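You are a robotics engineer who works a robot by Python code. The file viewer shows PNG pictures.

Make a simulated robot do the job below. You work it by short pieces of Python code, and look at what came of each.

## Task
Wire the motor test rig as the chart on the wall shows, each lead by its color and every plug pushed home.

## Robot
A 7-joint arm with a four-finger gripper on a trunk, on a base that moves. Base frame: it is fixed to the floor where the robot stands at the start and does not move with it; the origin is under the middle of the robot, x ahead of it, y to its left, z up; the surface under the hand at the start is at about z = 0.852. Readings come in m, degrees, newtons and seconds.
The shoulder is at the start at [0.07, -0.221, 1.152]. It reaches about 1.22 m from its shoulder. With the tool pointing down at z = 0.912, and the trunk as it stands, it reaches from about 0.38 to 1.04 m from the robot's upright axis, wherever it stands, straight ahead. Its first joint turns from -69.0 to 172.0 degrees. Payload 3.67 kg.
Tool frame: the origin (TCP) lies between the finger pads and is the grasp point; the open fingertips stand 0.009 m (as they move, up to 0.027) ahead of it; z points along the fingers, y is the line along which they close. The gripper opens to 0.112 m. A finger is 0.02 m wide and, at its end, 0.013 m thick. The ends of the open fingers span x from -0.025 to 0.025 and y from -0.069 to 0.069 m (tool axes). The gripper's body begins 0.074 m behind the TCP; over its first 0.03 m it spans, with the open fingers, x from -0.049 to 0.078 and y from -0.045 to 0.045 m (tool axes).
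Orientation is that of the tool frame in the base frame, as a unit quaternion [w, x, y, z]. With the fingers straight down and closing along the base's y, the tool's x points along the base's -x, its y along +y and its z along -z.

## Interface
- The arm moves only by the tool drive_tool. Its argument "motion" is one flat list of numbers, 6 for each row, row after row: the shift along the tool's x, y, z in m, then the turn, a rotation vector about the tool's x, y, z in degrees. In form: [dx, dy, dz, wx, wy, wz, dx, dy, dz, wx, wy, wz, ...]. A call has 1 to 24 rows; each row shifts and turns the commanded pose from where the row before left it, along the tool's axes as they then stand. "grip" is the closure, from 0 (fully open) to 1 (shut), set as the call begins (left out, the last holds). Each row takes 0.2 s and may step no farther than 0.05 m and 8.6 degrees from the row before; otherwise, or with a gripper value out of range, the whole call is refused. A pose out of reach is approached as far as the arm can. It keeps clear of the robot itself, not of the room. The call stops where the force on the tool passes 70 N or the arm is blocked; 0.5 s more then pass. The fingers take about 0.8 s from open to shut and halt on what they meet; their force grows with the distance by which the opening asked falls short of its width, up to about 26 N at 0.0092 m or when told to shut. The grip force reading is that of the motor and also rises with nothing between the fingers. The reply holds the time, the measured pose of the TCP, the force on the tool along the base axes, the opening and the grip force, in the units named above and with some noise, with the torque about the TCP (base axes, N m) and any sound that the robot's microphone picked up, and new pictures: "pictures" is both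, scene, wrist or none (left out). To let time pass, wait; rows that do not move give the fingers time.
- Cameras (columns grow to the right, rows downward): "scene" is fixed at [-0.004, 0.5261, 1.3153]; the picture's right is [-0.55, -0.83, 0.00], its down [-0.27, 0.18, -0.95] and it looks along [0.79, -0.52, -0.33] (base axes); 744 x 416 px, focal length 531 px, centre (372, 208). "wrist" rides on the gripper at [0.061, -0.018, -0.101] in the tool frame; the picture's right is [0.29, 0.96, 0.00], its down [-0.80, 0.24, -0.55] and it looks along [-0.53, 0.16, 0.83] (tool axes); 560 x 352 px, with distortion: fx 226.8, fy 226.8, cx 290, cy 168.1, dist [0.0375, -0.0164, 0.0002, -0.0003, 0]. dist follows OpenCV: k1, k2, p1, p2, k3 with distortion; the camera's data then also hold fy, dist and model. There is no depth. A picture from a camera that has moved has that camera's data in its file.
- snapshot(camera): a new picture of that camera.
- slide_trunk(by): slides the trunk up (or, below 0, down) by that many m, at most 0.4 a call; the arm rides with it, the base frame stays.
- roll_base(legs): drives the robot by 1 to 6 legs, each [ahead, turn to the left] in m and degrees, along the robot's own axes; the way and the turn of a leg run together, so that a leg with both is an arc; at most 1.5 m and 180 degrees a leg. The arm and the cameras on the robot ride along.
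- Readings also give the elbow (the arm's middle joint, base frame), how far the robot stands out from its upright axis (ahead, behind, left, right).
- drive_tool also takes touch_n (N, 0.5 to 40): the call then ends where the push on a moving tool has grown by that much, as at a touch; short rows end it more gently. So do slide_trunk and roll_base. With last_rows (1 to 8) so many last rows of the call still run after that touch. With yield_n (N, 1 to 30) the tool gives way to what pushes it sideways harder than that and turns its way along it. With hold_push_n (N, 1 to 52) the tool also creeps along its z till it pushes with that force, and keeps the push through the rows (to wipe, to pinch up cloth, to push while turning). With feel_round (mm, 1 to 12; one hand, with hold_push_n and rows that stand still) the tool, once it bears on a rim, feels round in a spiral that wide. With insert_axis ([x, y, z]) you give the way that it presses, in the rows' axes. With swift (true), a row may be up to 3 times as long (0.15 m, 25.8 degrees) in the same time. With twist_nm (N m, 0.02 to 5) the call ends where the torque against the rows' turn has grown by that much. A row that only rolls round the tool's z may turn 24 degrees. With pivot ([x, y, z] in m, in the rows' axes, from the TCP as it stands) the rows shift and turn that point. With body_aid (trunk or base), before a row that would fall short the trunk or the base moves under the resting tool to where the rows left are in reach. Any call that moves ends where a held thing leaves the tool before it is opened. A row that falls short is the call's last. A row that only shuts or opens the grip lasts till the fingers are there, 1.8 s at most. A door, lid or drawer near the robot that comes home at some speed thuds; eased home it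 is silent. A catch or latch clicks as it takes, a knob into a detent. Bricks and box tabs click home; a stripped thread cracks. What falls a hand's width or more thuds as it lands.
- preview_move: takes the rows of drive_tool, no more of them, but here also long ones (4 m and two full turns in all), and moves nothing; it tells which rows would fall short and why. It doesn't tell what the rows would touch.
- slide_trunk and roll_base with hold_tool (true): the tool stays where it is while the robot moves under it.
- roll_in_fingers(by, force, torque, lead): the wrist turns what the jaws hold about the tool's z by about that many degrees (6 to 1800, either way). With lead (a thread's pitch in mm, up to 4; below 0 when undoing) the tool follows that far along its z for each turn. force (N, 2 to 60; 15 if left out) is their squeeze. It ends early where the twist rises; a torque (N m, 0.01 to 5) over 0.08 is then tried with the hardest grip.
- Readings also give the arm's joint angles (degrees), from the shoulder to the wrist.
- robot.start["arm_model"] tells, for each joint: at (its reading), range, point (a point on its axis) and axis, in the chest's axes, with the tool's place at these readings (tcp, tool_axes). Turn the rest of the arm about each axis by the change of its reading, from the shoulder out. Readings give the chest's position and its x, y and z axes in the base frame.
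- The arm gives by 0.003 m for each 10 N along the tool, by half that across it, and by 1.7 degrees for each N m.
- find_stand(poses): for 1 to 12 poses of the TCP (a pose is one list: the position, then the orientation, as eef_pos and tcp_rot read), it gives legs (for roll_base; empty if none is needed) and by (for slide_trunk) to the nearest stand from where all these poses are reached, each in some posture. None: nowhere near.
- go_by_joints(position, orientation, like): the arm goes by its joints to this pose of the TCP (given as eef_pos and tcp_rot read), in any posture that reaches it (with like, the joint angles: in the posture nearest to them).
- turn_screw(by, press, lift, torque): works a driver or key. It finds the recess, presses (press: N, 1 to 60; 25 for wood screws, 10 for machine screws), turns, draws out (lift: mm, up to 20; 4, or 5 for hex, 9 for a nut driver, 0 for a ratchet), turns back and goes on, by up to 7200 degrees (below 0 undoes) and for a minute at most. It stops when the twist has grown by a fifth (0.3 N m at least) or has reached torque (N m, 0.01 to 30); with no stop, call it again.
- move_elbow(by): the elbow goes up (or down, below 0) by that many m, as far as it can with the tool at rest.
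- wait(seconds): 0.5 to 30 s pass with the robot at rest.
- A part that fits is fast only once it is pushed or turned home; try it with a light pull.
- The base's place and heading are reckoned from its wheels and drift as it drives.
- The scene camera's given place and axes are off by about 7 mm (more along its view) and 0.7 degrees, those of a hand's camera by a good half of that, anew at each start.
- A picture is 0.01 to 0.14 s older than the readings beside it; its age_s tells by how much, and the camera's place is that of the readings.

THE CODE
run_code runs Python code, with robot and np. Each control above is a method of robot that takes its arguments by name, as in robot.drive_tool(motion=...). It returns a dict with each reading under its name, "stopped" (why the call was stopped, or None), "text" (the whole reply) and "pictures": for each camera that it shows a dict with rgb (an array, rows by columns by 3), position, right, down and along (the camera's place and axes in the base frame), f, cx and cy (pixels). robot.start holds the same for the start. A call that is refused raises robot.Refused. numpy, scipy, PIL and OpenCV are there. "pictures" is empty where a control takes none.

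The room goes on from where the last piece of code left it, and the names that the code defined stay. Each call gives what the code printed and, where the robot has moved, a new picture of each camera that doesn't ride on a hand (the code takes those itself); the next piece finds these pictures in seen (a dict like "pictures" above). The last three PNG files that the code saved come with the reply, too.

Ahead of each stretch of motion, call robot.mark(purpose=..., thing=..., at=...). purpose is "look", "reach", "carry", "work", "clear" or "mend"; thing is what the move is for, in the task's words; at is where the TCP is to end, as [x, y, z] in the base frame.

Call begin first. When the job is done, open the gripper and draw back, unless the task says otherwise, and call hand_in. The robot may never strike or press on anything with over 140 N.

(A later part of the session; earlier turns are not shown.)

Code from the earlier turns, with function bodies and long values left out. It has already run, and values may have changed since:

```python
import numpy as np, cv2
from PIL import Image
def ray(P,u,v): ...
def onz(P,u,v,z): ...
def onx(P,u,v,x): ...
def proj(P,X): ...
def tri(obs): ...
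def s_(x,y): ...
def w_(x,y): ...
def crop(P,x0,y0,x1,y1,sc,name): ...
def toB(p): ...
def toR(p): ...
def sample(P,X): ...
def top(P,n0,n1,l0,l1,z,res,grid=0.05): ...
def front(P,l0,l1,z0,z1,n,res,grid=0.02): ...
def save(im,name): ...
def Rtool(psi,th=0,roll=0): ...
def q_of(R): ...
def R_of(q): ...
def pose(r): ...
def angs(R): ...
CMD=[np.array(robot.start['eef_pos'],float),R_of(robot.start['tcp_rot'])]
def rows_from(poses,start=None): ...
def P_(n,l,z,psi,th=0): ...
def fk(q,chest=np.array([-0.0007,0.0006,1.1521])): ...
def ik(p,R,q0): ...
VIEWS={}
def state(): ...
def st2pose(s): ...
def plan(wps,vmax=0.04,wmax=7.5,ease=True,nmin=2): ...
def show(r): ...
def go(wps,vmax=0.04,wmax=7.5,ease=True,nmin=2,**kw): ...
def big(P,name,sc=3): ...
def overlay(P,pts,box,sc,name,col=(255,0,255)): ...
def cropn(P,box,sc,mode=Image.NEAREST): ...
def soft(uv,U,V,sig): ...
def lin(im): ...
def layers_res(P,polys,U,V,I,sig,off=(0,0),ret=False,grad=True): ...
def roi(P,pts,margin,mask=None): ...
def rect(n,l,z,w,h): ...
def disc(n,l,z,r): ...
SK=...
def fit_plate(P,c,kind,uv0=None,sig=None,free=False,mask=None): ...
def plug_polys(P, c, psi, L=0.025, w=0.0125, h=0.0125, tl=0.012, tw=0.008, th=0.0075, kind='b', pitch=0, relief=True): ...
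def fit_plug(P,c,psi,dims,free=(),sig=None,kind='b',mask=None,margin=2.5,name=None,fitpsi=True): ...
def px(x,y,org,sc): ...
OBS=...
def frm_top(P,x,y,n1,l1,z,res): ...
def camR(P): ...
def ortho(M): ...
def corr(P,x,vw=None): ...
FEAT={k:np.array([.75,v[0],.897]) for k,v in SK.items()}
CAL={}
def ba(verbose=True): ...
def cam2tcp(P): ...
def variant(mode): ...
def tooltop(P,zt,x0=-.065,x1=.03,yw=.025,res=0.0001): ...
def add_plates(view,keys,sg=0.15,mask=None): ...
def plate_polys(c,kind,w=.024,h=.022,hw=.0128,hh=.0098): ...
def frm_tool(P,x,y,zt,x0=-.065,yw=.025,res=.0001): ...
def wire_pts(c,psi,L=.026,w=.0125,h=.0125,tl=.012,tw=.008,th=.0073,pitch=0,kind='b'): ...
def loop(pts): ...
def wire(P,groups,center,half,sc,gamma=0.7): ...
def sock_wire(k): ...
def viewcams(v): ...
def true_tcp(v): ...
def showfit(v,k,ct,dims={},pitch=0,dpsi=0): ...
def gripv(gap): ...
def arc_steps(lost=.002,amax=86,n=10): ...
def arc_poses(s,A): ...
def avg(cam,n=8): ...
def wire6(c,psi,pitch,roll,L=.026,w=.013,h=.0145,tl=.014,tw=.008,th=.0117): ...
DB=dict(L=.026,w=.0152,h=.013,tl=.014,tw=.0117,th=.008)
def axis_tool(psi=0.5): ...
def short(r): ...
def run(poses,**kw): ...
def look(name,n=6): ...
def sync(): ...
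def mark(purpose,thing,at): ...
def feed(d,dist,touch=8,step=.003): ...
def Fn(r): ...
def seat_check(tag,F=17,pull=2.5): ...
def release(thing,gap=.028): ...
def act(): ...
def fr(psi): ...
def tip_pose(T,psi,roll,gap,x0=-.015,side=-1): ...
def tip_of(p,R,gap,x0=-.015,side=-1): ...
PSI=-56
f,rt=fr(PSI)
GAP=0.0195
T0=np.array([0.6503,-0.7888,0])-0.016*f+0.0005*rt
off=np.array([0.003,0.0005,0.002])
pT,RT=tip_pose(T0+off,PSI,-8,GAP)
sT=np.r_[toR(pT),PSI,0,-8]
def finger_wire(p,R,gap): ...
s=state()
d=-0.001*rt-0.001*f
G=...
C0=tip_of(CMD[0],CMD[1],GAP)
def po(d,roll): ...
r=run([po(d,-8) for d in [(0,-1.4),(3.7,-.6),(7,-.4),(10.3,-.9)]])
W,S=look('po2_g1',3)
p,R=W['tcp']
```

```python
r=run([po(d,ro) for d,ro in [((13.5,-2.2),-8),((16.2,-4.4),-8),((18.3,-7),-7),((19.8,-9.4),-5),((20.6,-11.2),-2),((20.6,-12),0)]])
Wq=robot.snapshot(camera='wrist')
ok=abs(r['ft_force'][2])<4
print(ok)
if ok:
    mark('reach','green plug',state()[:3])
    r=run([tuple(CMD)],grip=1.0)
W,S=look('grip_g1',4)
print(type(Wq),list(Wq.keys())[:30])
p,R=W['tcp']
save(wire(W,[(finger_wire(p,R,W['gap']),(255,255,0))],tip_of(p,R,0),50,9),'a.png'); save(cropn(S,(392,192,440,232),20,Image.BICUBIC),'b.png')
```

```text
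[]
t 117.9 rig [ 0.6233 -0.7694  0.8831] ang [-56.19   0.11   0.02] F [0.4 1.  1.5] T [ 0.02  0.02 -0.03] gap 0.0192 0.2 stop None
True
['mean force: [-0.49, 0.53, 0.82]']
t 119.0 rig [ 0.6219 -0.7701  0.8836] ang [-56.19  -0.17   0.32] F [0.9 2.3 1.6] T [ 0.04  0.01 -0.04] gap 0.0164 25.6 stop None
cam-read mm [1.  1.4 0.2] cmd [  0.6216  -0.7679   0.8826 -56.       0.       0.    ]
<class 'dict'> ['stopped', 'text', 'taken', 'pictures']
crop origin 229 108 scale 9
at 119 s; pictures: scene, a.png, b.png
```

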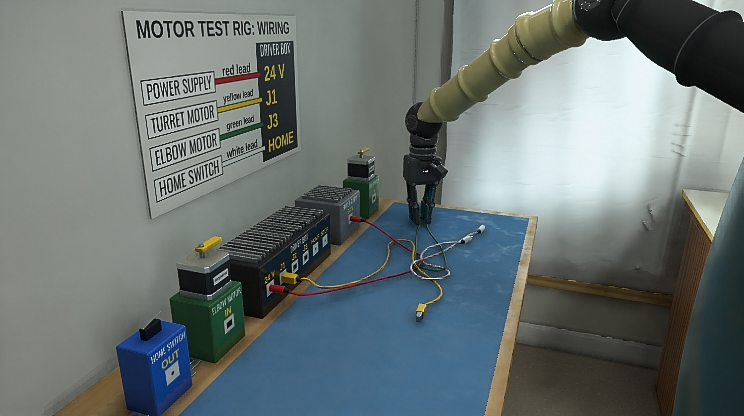

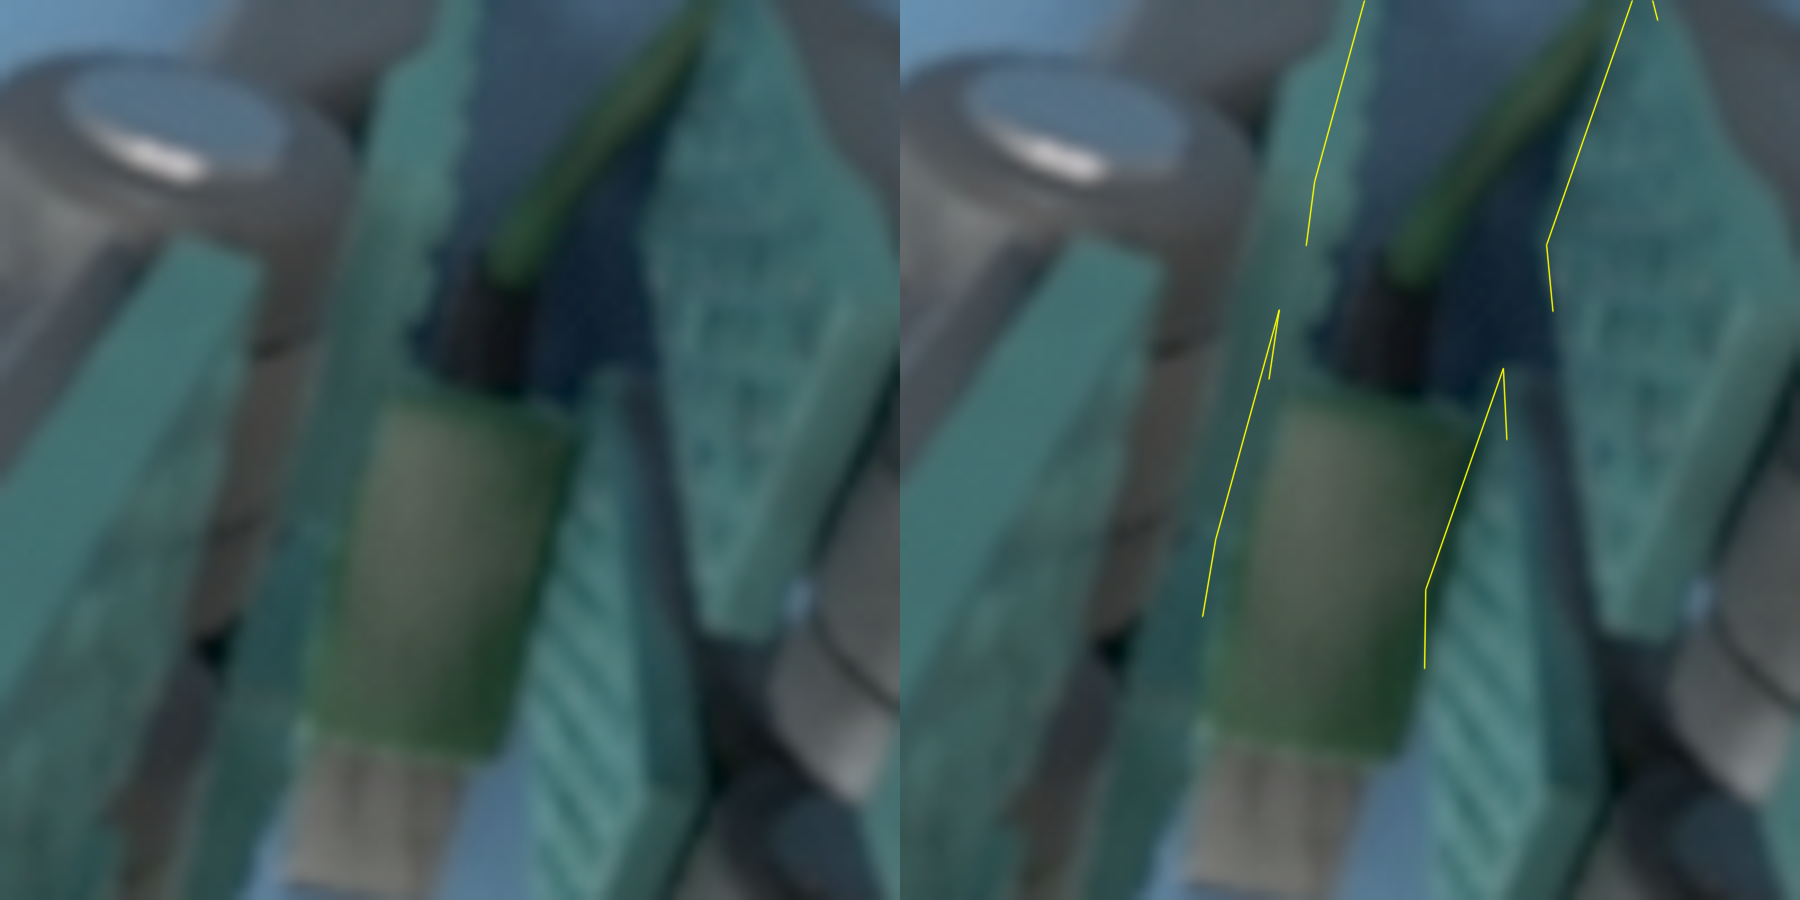

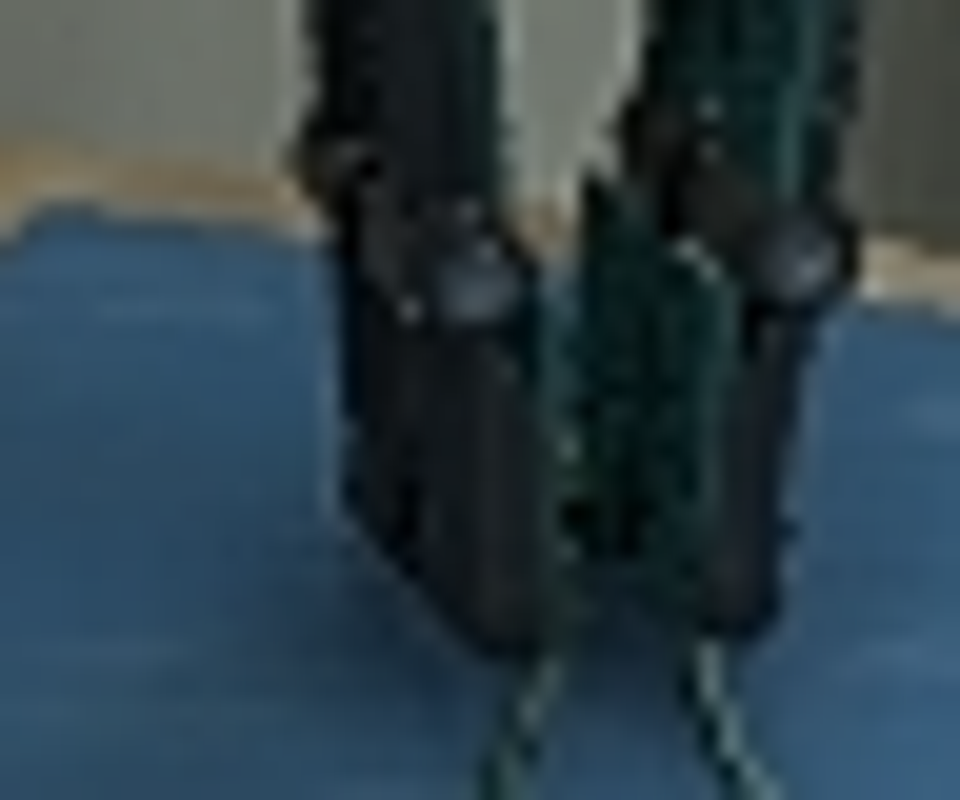

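```python
DB['w']=0.0158
showfit('grip_g1',None,[-0.0325,0.0005,0.0245],DB)
W,S=viewcams('grip_g1'); Wy=viewcams('grip2_y2')[0]
save(np.hstack([tooltop(W,0.018),tooltop(Wy,0.018)]),'c.png')
```

```text
crop origin 229 137 scale 11
crop origin 395 193 scale 20
at 119 s; pictures: a.png, b.png, c.png
```

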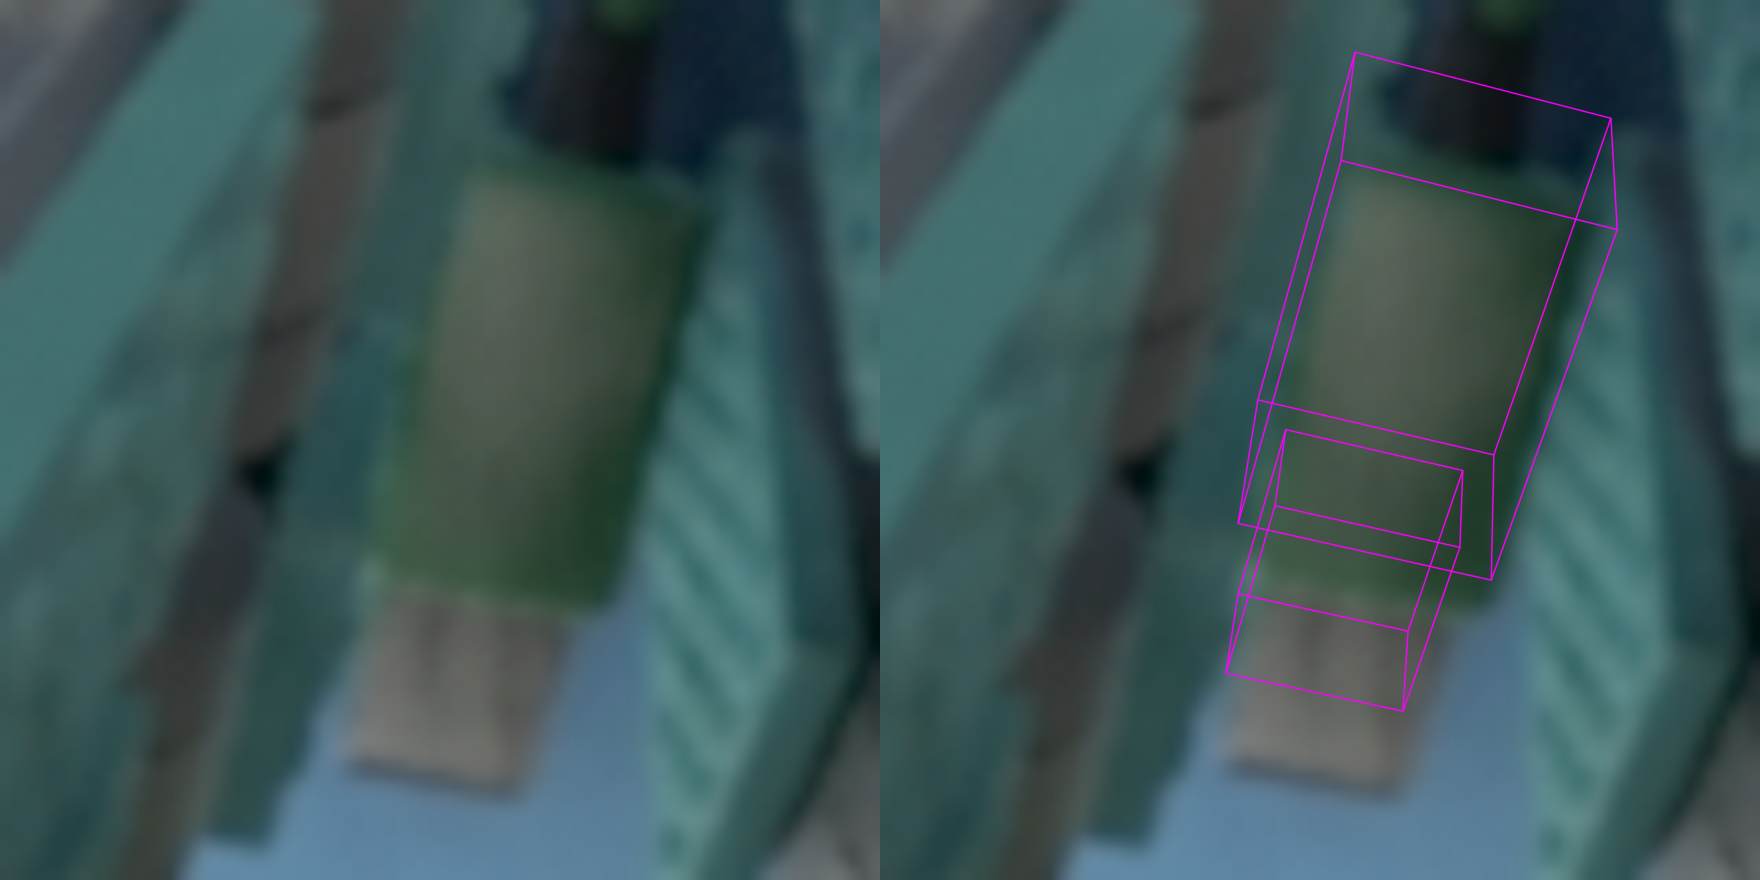

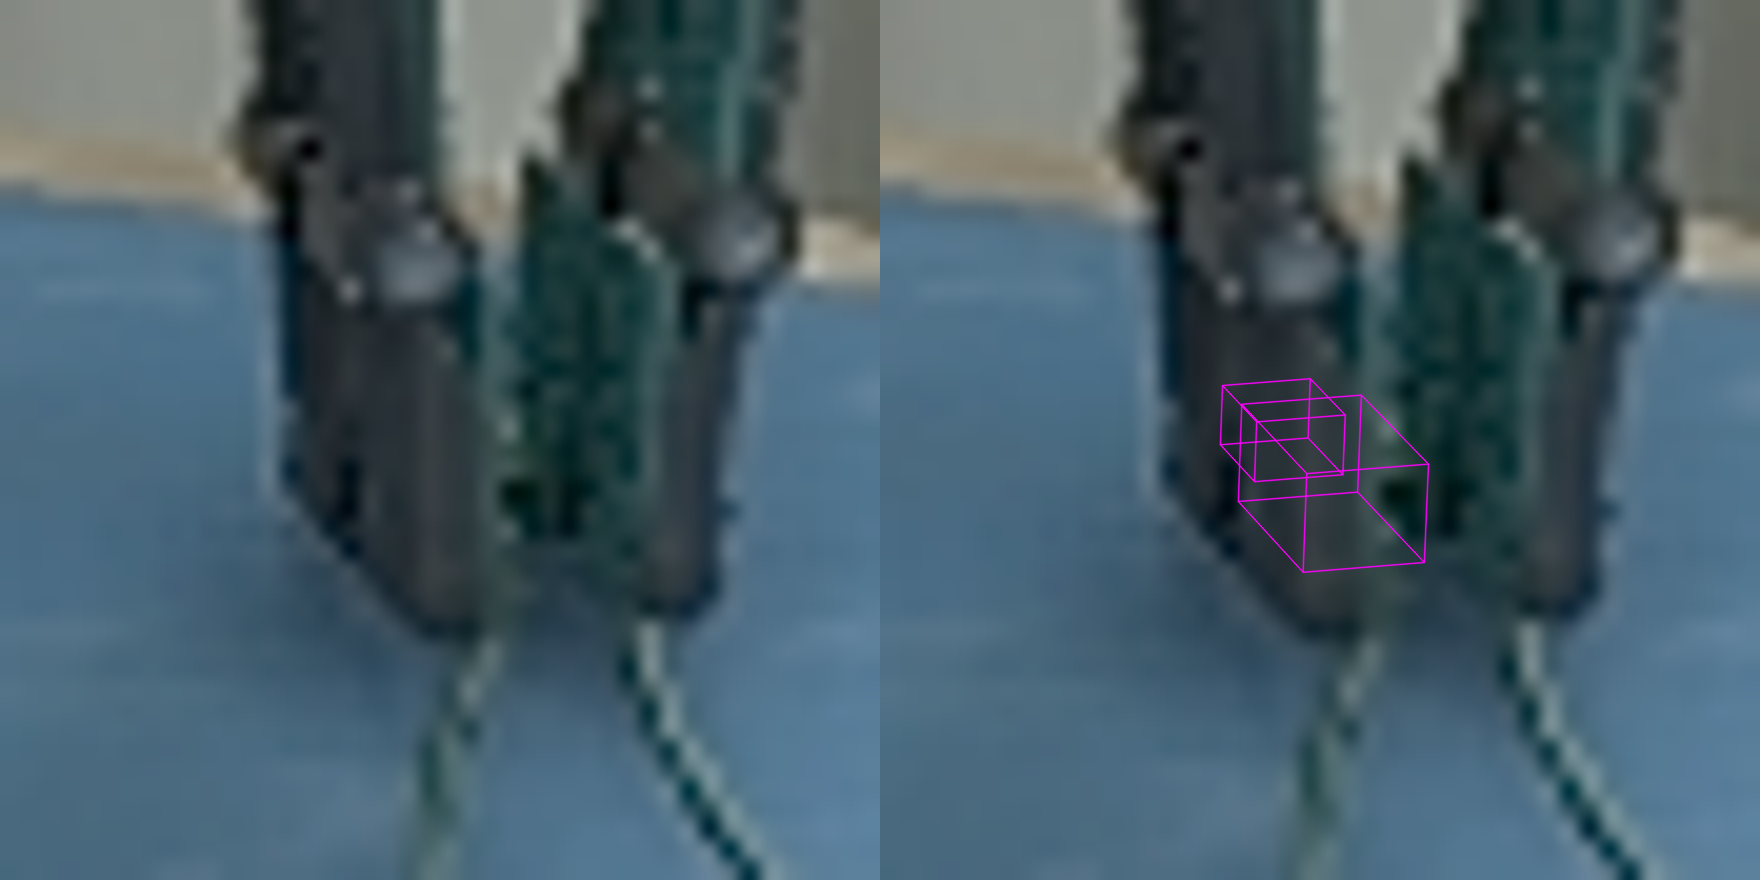

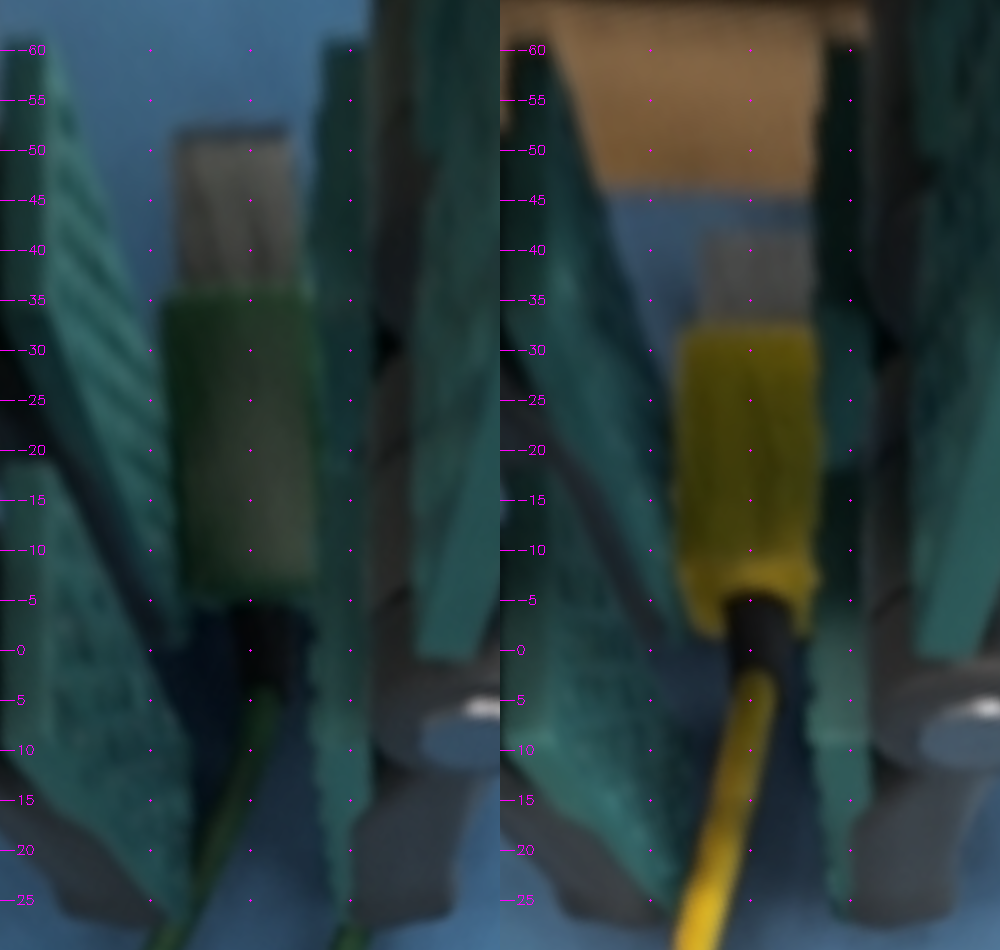

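```python
s=state(); mark('mend','level the green plug in the grip',s[:3]-rt*.016)
go([s+np.r_[-rt*.003+[0,0,.009],-2,0,0],s+np.r_[-rt*.012+[0,0,.014],-10,0,0]],vmax=0.012)
W,S=look('up_g1',4)
showfit('up_g1',None,[-0.033,0.0005,0.0165],DB,pitch=20); big(W,'w.png')
```

```text
[]
t 120.1 rig [ 0.6338 -0.7632  0.8971] ang [-66.03  -0.17   0.19] F [ 0.  -0.1  0.3] T [ 0.    0.   -0.01] gap 0.0164 25.8 stop None
cam-read mm [-0.1  0.6 -0.2] cmd [  0.6315  -0.7611   0.8966 -66.       0.       0.    ]
crop origin 227 145 scale 11
crop origin 392 185 scale 20
at 120 s; pictures: scene, a.png, b.png, w.png
```

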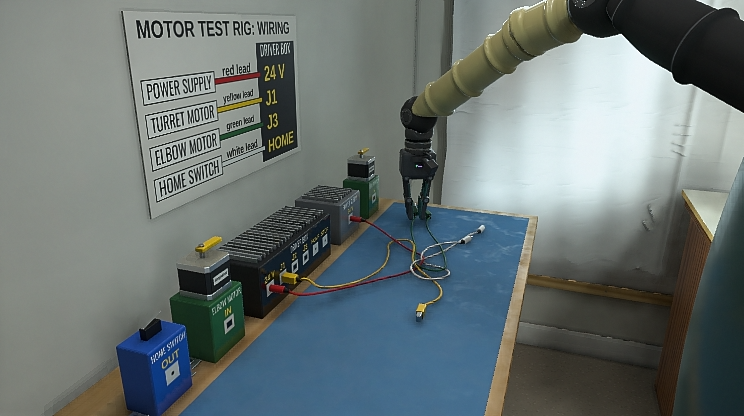

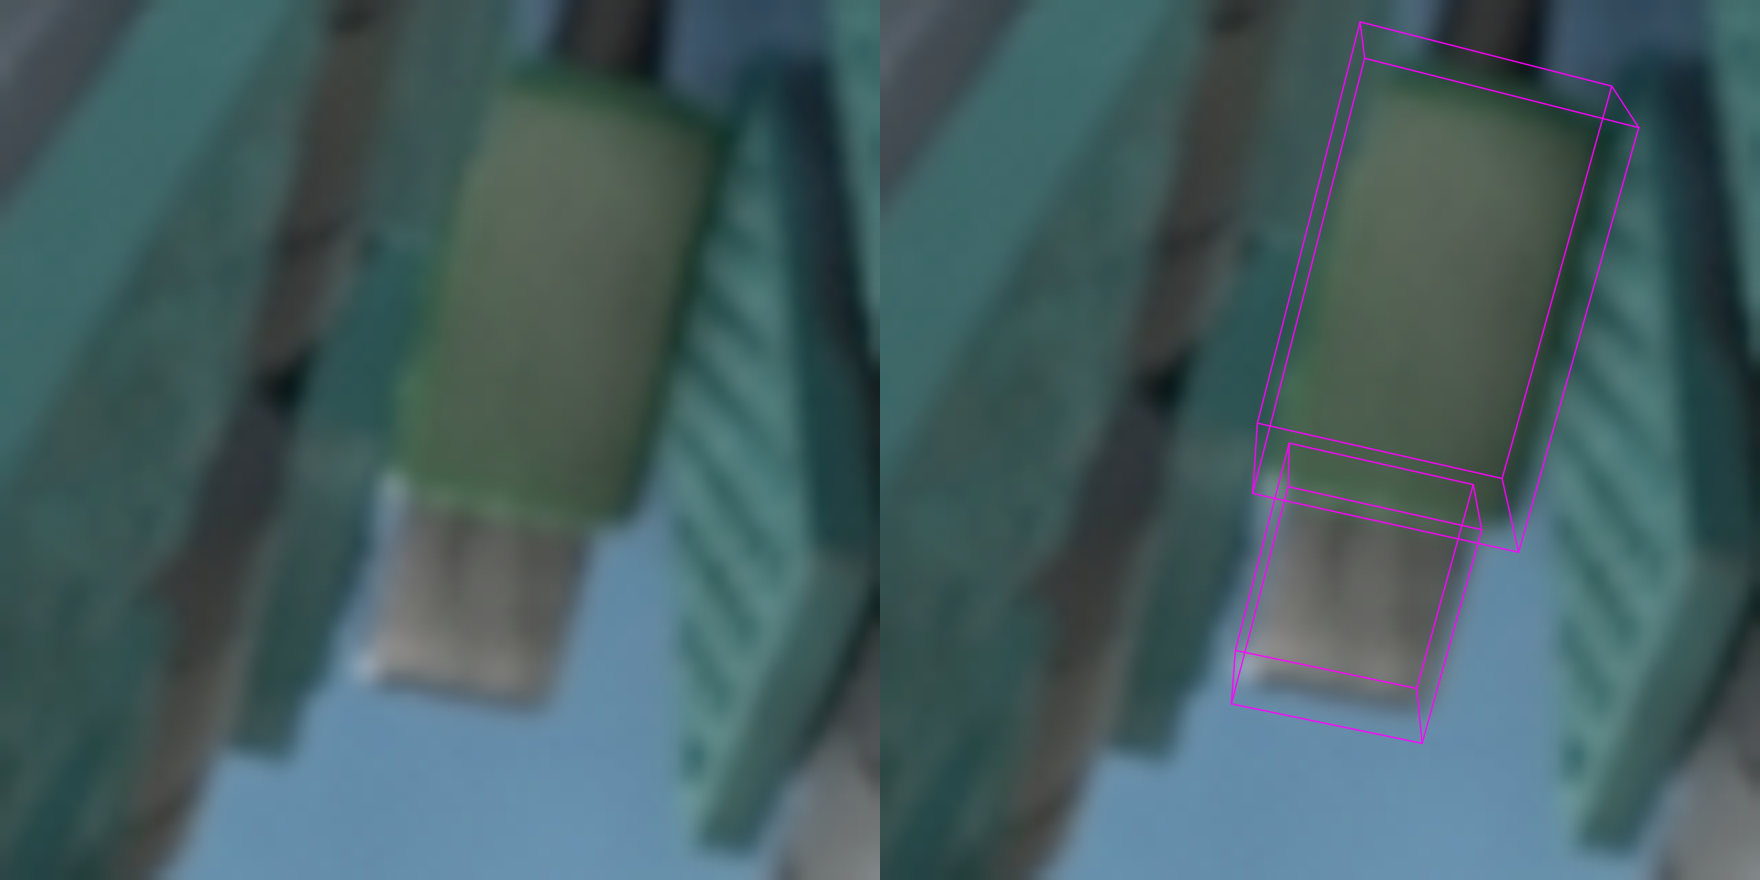

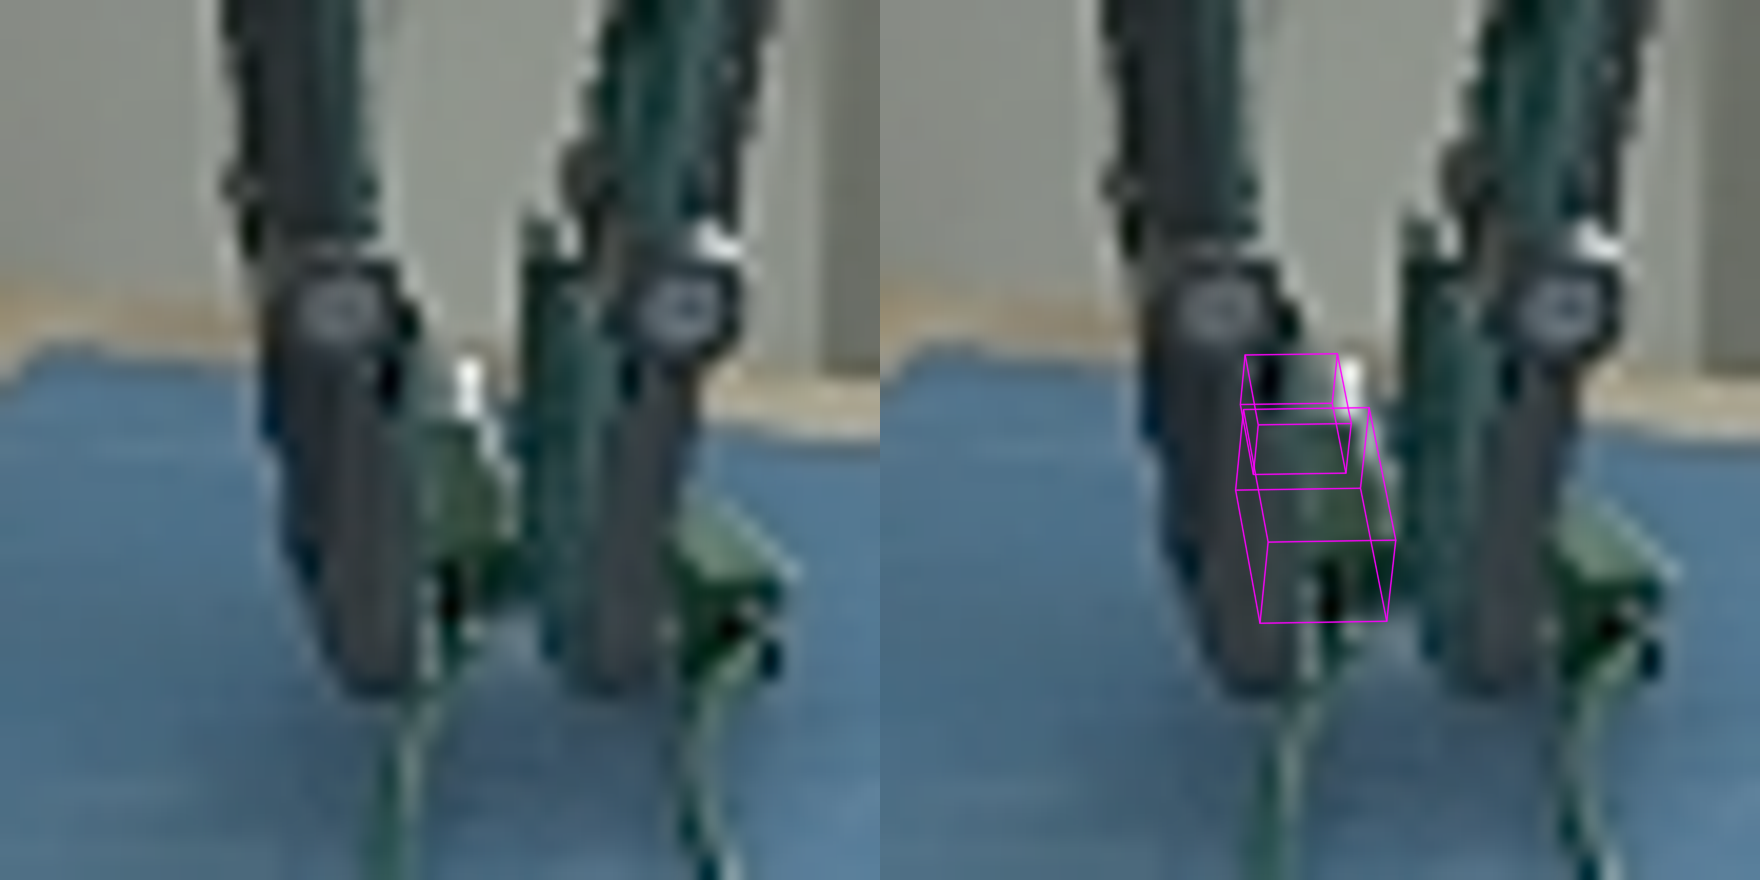

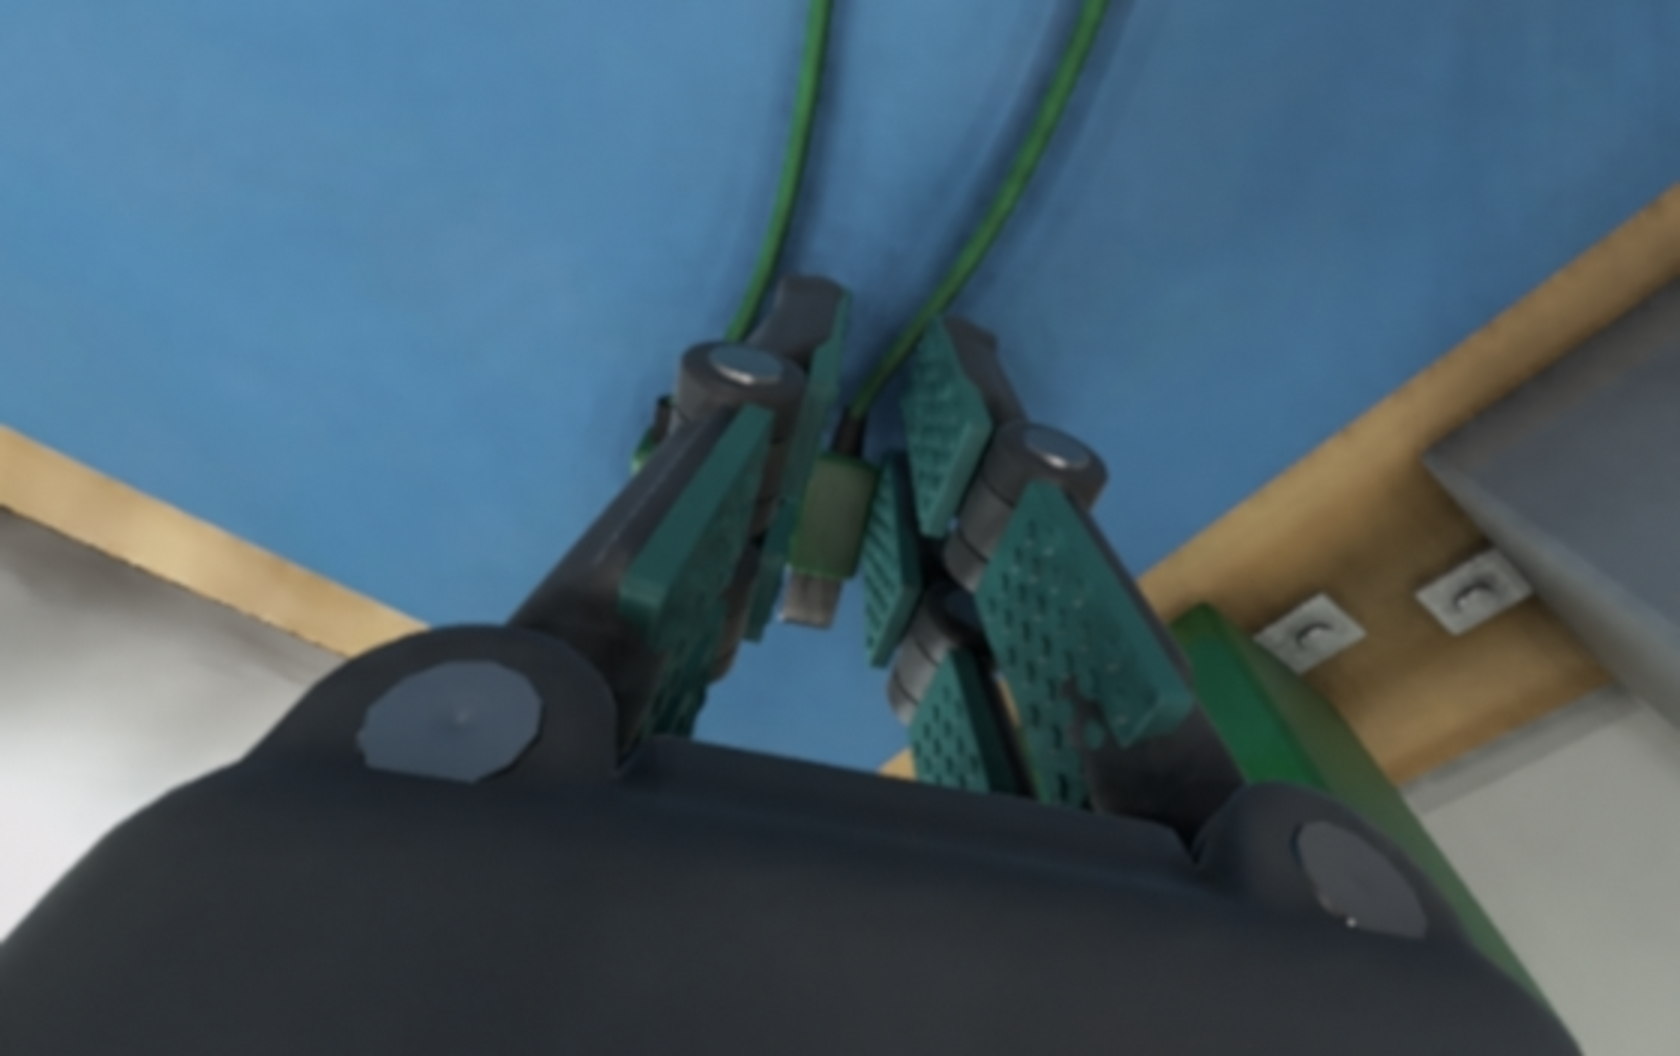

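```python
def tcp_for(pt_tool,target,psi,th):
    return np.array(target)-toR(Rtool(psi,th,0)@np.array(pt_tool))
tipT=np.array([-0.0453,0.0008,0.0132])
pre=np.r_[tcp_for(tipT,FEAT['J3']+[-0.007,0,0.0005],0.5,-3),0.5,-3,0]; print(pre)
mark('carry','green plug to J3',pre[:3]+[.02,0,.008])
go([[0.640,-0.725,0.935,-54,0,0],[0.662,-0.62,0.975,-30,0,0],[0.682,-0.50,0.972,-9,-1,0],[0.692,-0.42,0.932,-0.5,-2.5,0],pre],vmax=0.036)
W,S=look('pre_J3')
add_plates('pre_J3',['HOME','J2'] if 'J2' in FEAT else ['HOME'],0.2); ba(False)
showfit('pre_J3','J3',[-0.032,0.0008,0.0175],DB,pitch=18); big(W,'w.png')
```

```text
[ 0.6973 -0.4036  0.9097  0.5    -3.      0.    ]
[]
t 123.3 rig [ 0.6978 -0.4051  0.912 ] ang [ 0.23 -2.93  0.26] F [ 0.  -0.5 -0.3] T [ 0.01 -0.02 -0.01] gap 0.0164 25.5 stop None
cam-read mm [-0.6  0.3 -0.3] cmd [ 0.6973 -0.4036  0.9097  0.5    -3.      0.    ]
pre_J3 HOME [209.85 184.02] [  5.65 -13.35] 0.049
pre_J3 J2 [331.79 221.83] [ 5.26 -0.52] 0.064
crop origin 234 141 scale 11
crop origin 294 235 scale 20
plug front [ 0.7319 -0.4069  0.8932] socket [ 0.7487 -0.4022  0.8937] socket-plug [16.8389  4.7512  0.5434]
at 123 s; pictures: scene, a.png, b.png, w.png
```

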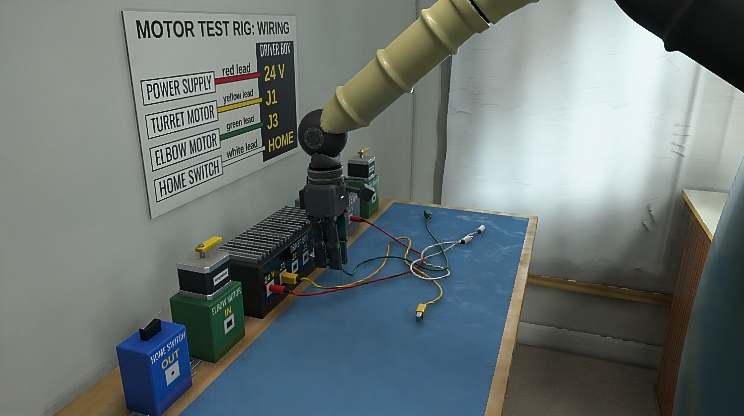

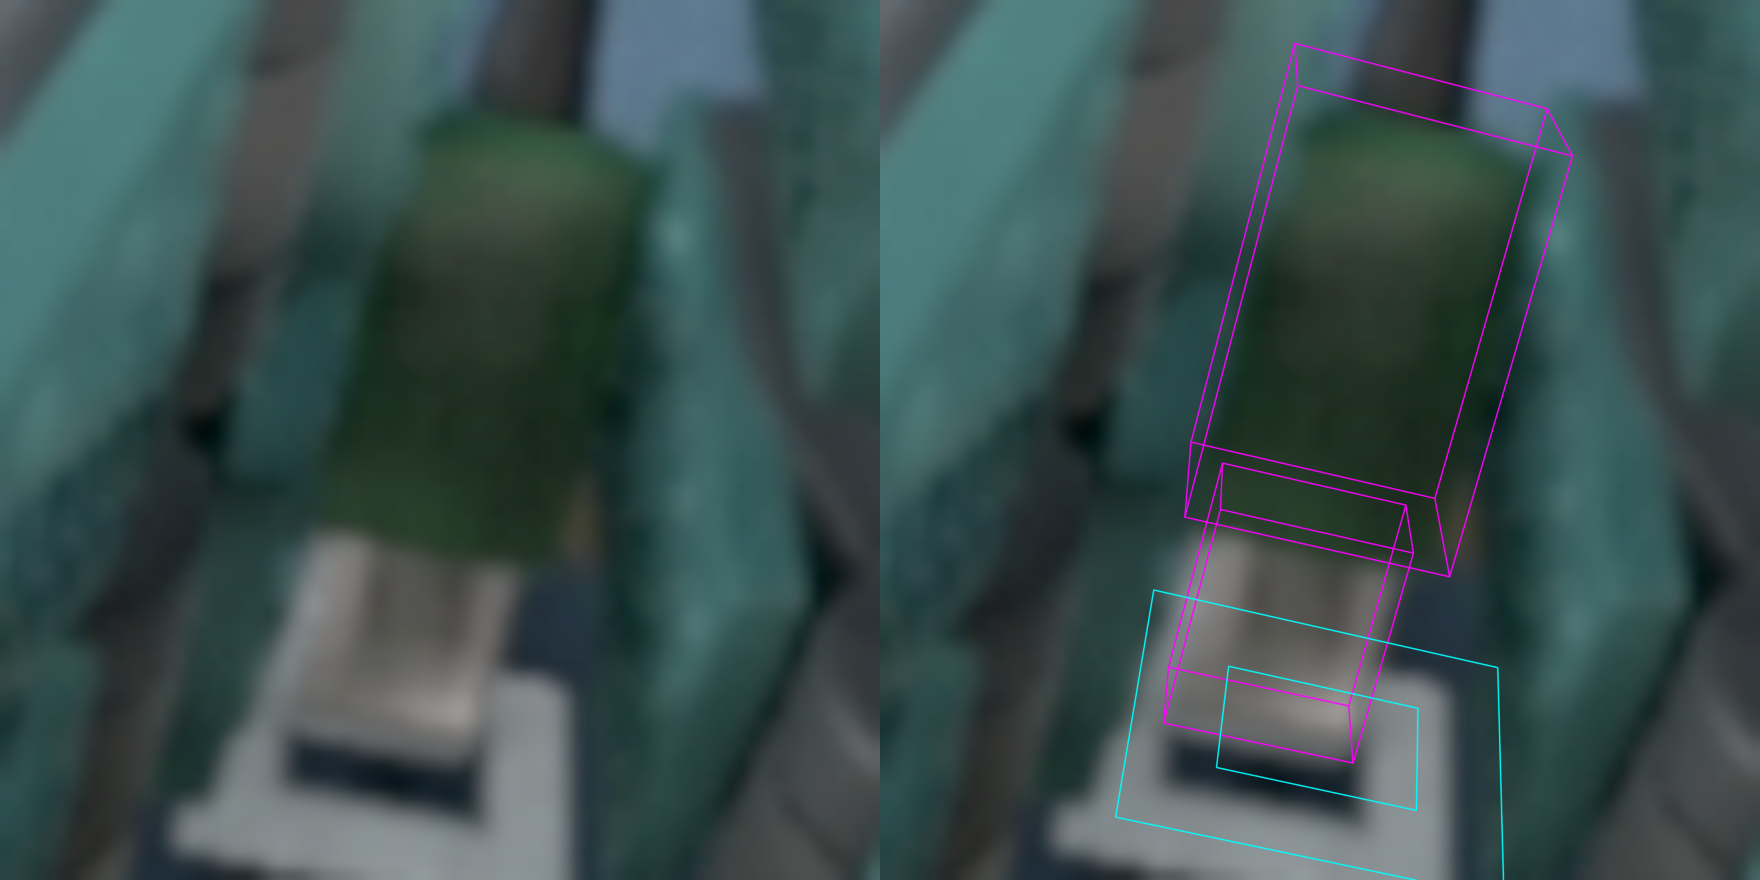

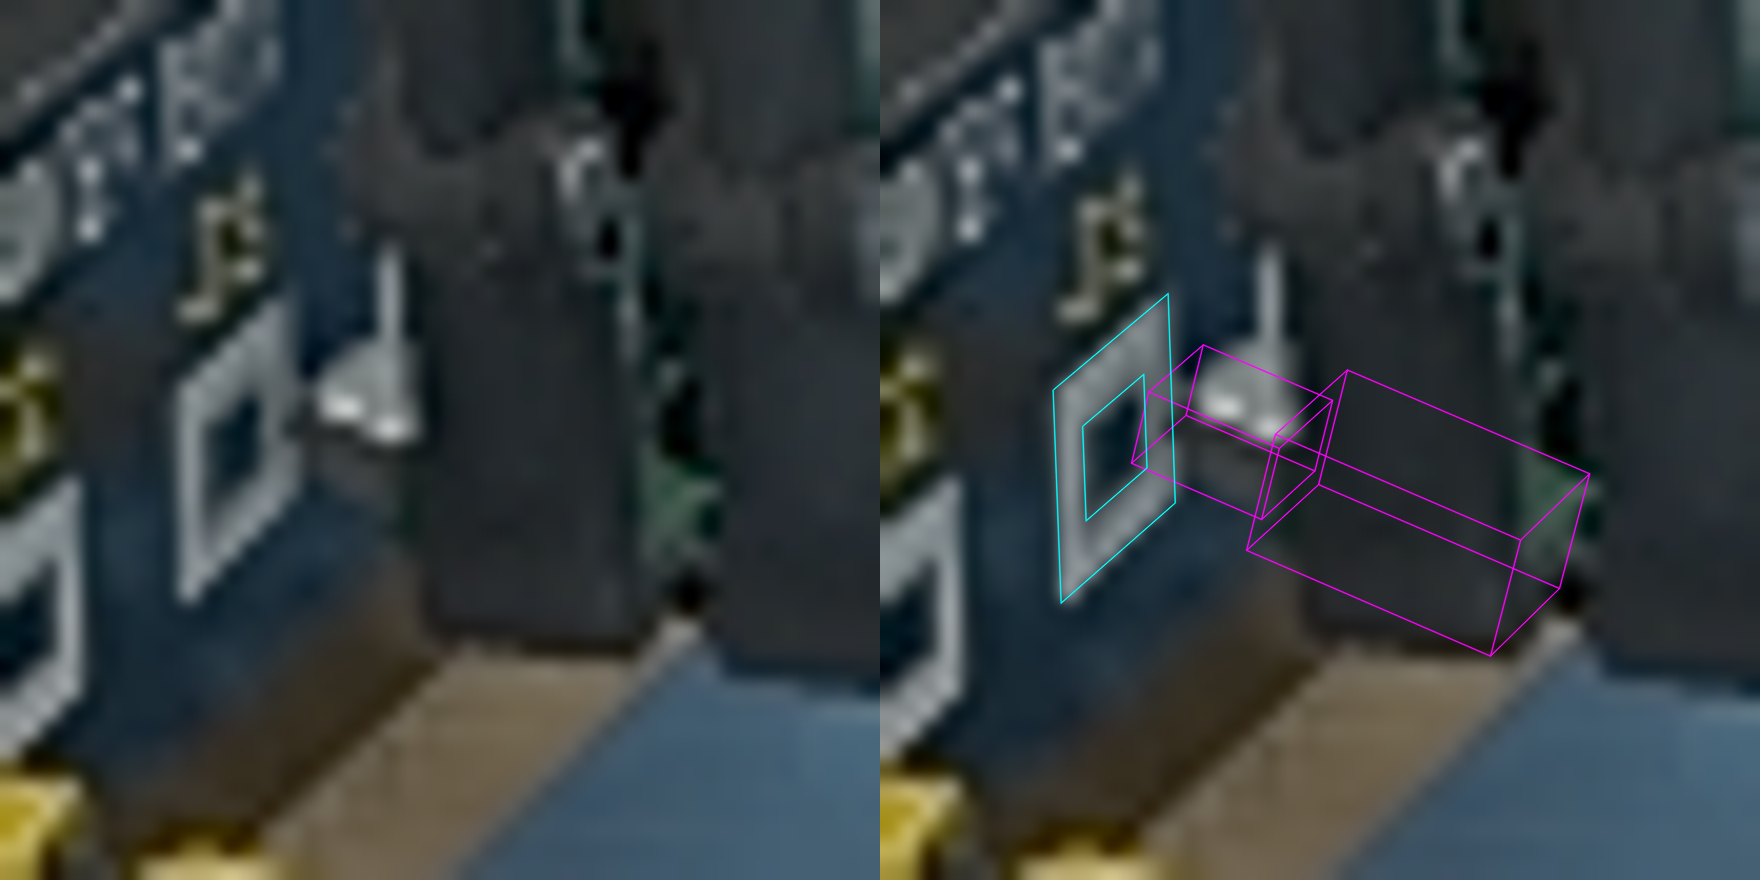

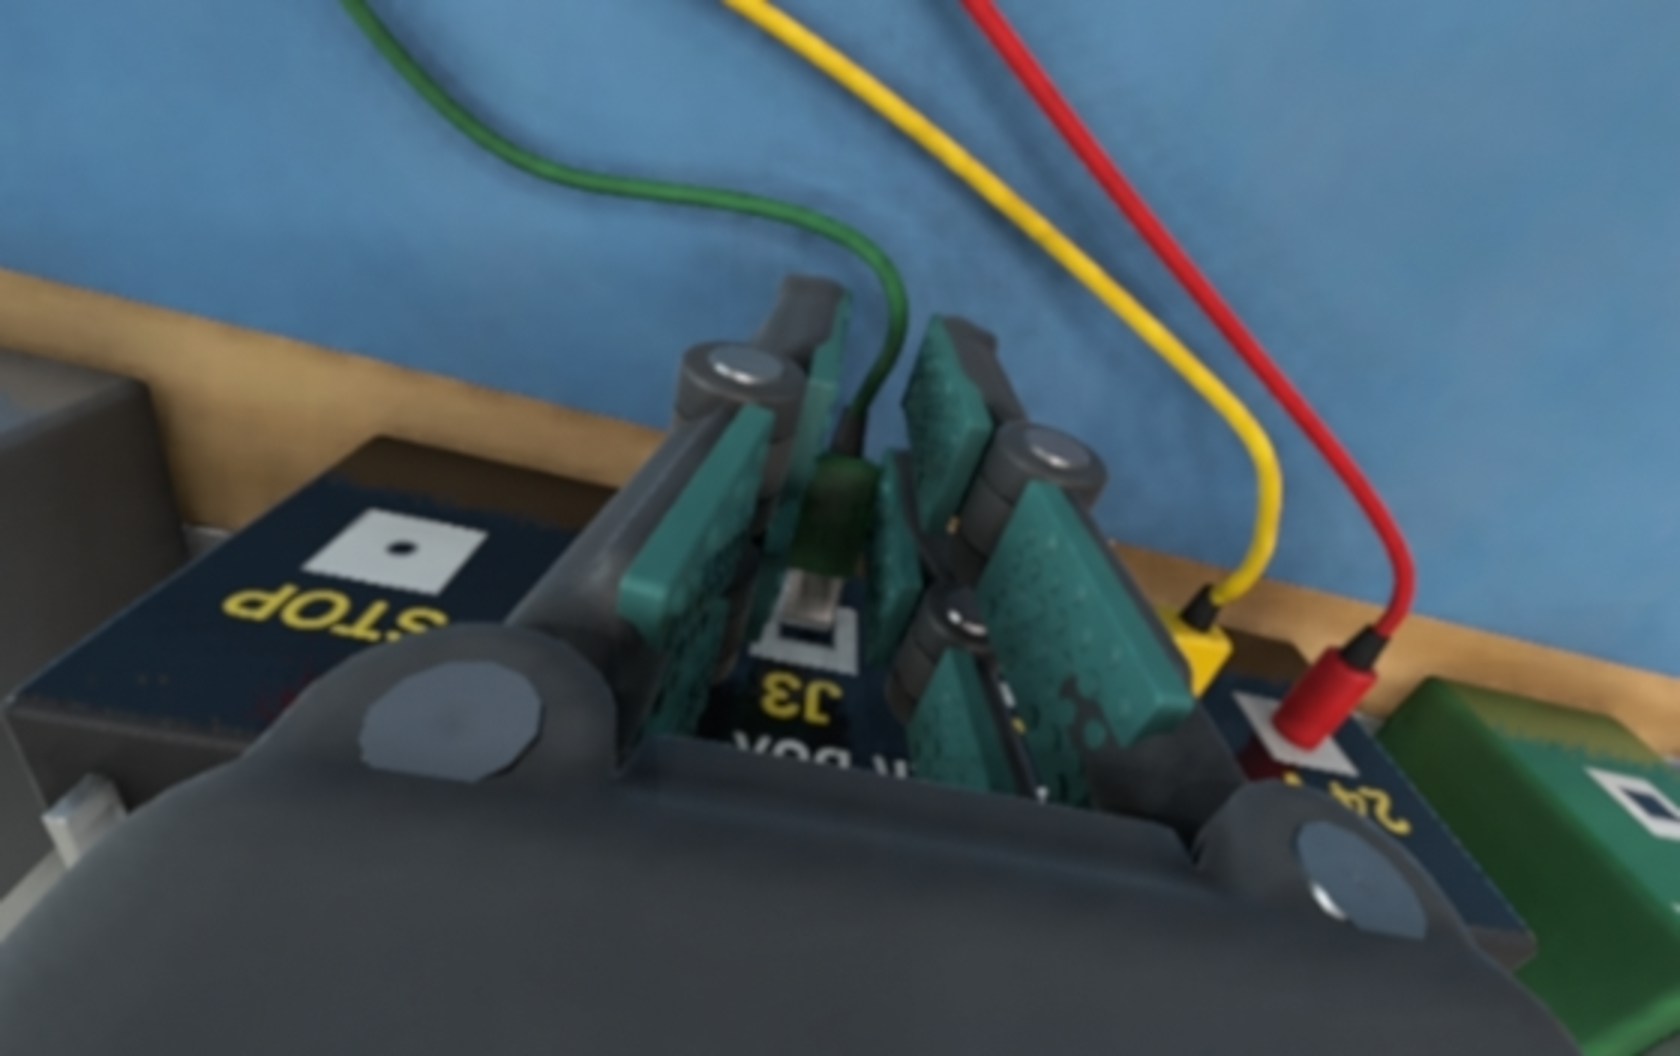

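```python
OBS[:]=[o for o in OBS if o[0]!='pre_J3']
print(list(FEAT.keys()), SK)
ba(False)
for k in FEAT: print(k,FEAT[k].round(4))
```

```text
['hs', 'el', '24', 'J1', 'J2', 'J3', 'HOME', 'STOP', 'ps', 'tur', 'y2top', 'y1top'] {'hs': (-0.028, 'j'), 'el': (-0.153, 'b'), '24': (-0.273, 'r'), 'J1': (-0.317, 'b'), 'J2': (-0.361, 'b'), 'J3': (-0.405, 'b'), 'HOME': (-0.449, 'j'), 'STOP': (-0.493, 'j'), 'ps': (-0.632, 'r'), 'tur': (-0.793, 'b')}
hs [ 0.7469 -0.0256  0.8938]
el [ 0.7475 -0.1506  0.8938]
24 [ 0.7482 -0.2706  0.8938]
J1 [ 0.7484 -0.3145  0.8938]
J2 [ 0.7486 -0.3585  0.8938]
J3 [ 0.7489 -0.4024  0.8937]
HOME [ 0.7491 -0.4464  0.8938]
STOP [ 0.7494 -0.4904  0.8938]
ps [ 0.7501 -0.6301  0.8938]
tur [ 0.7509 -0.7898  0.8938]
y2top [ 0.5449 -0.3381  0.8658]
y1top [ 0.5058 -0.3465  0.8658]
at 123 s; pictures: none, as the robot has not moved
```

```python
add_plates('pre_J3',['STOP'],0.2)
Wv=corr(VIEWS['pre_J3'][0],CAL['xw']); print(proj(Wv,toB(FEAT['J3'])))
ba(False)
showfit('pre_J3','J3',[-0.032,0.0008,0.0175],DB,pitch=18)
```

```text
pre_J3 STOP [133.49 182.72] [ 0.93 -0.36] 0.03
[[268.2362 210.2518]]
crop origin 234 141 scale 11
crop origin 295 236 scale 20
plug front [ 0.7289 -0.4043  0.8931] socket [ 0.7489 -0.4024  0.8937] socket-plug [19.9274  1.9748  0.5389]
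at 123 s; pictures: a.png, b.png
```

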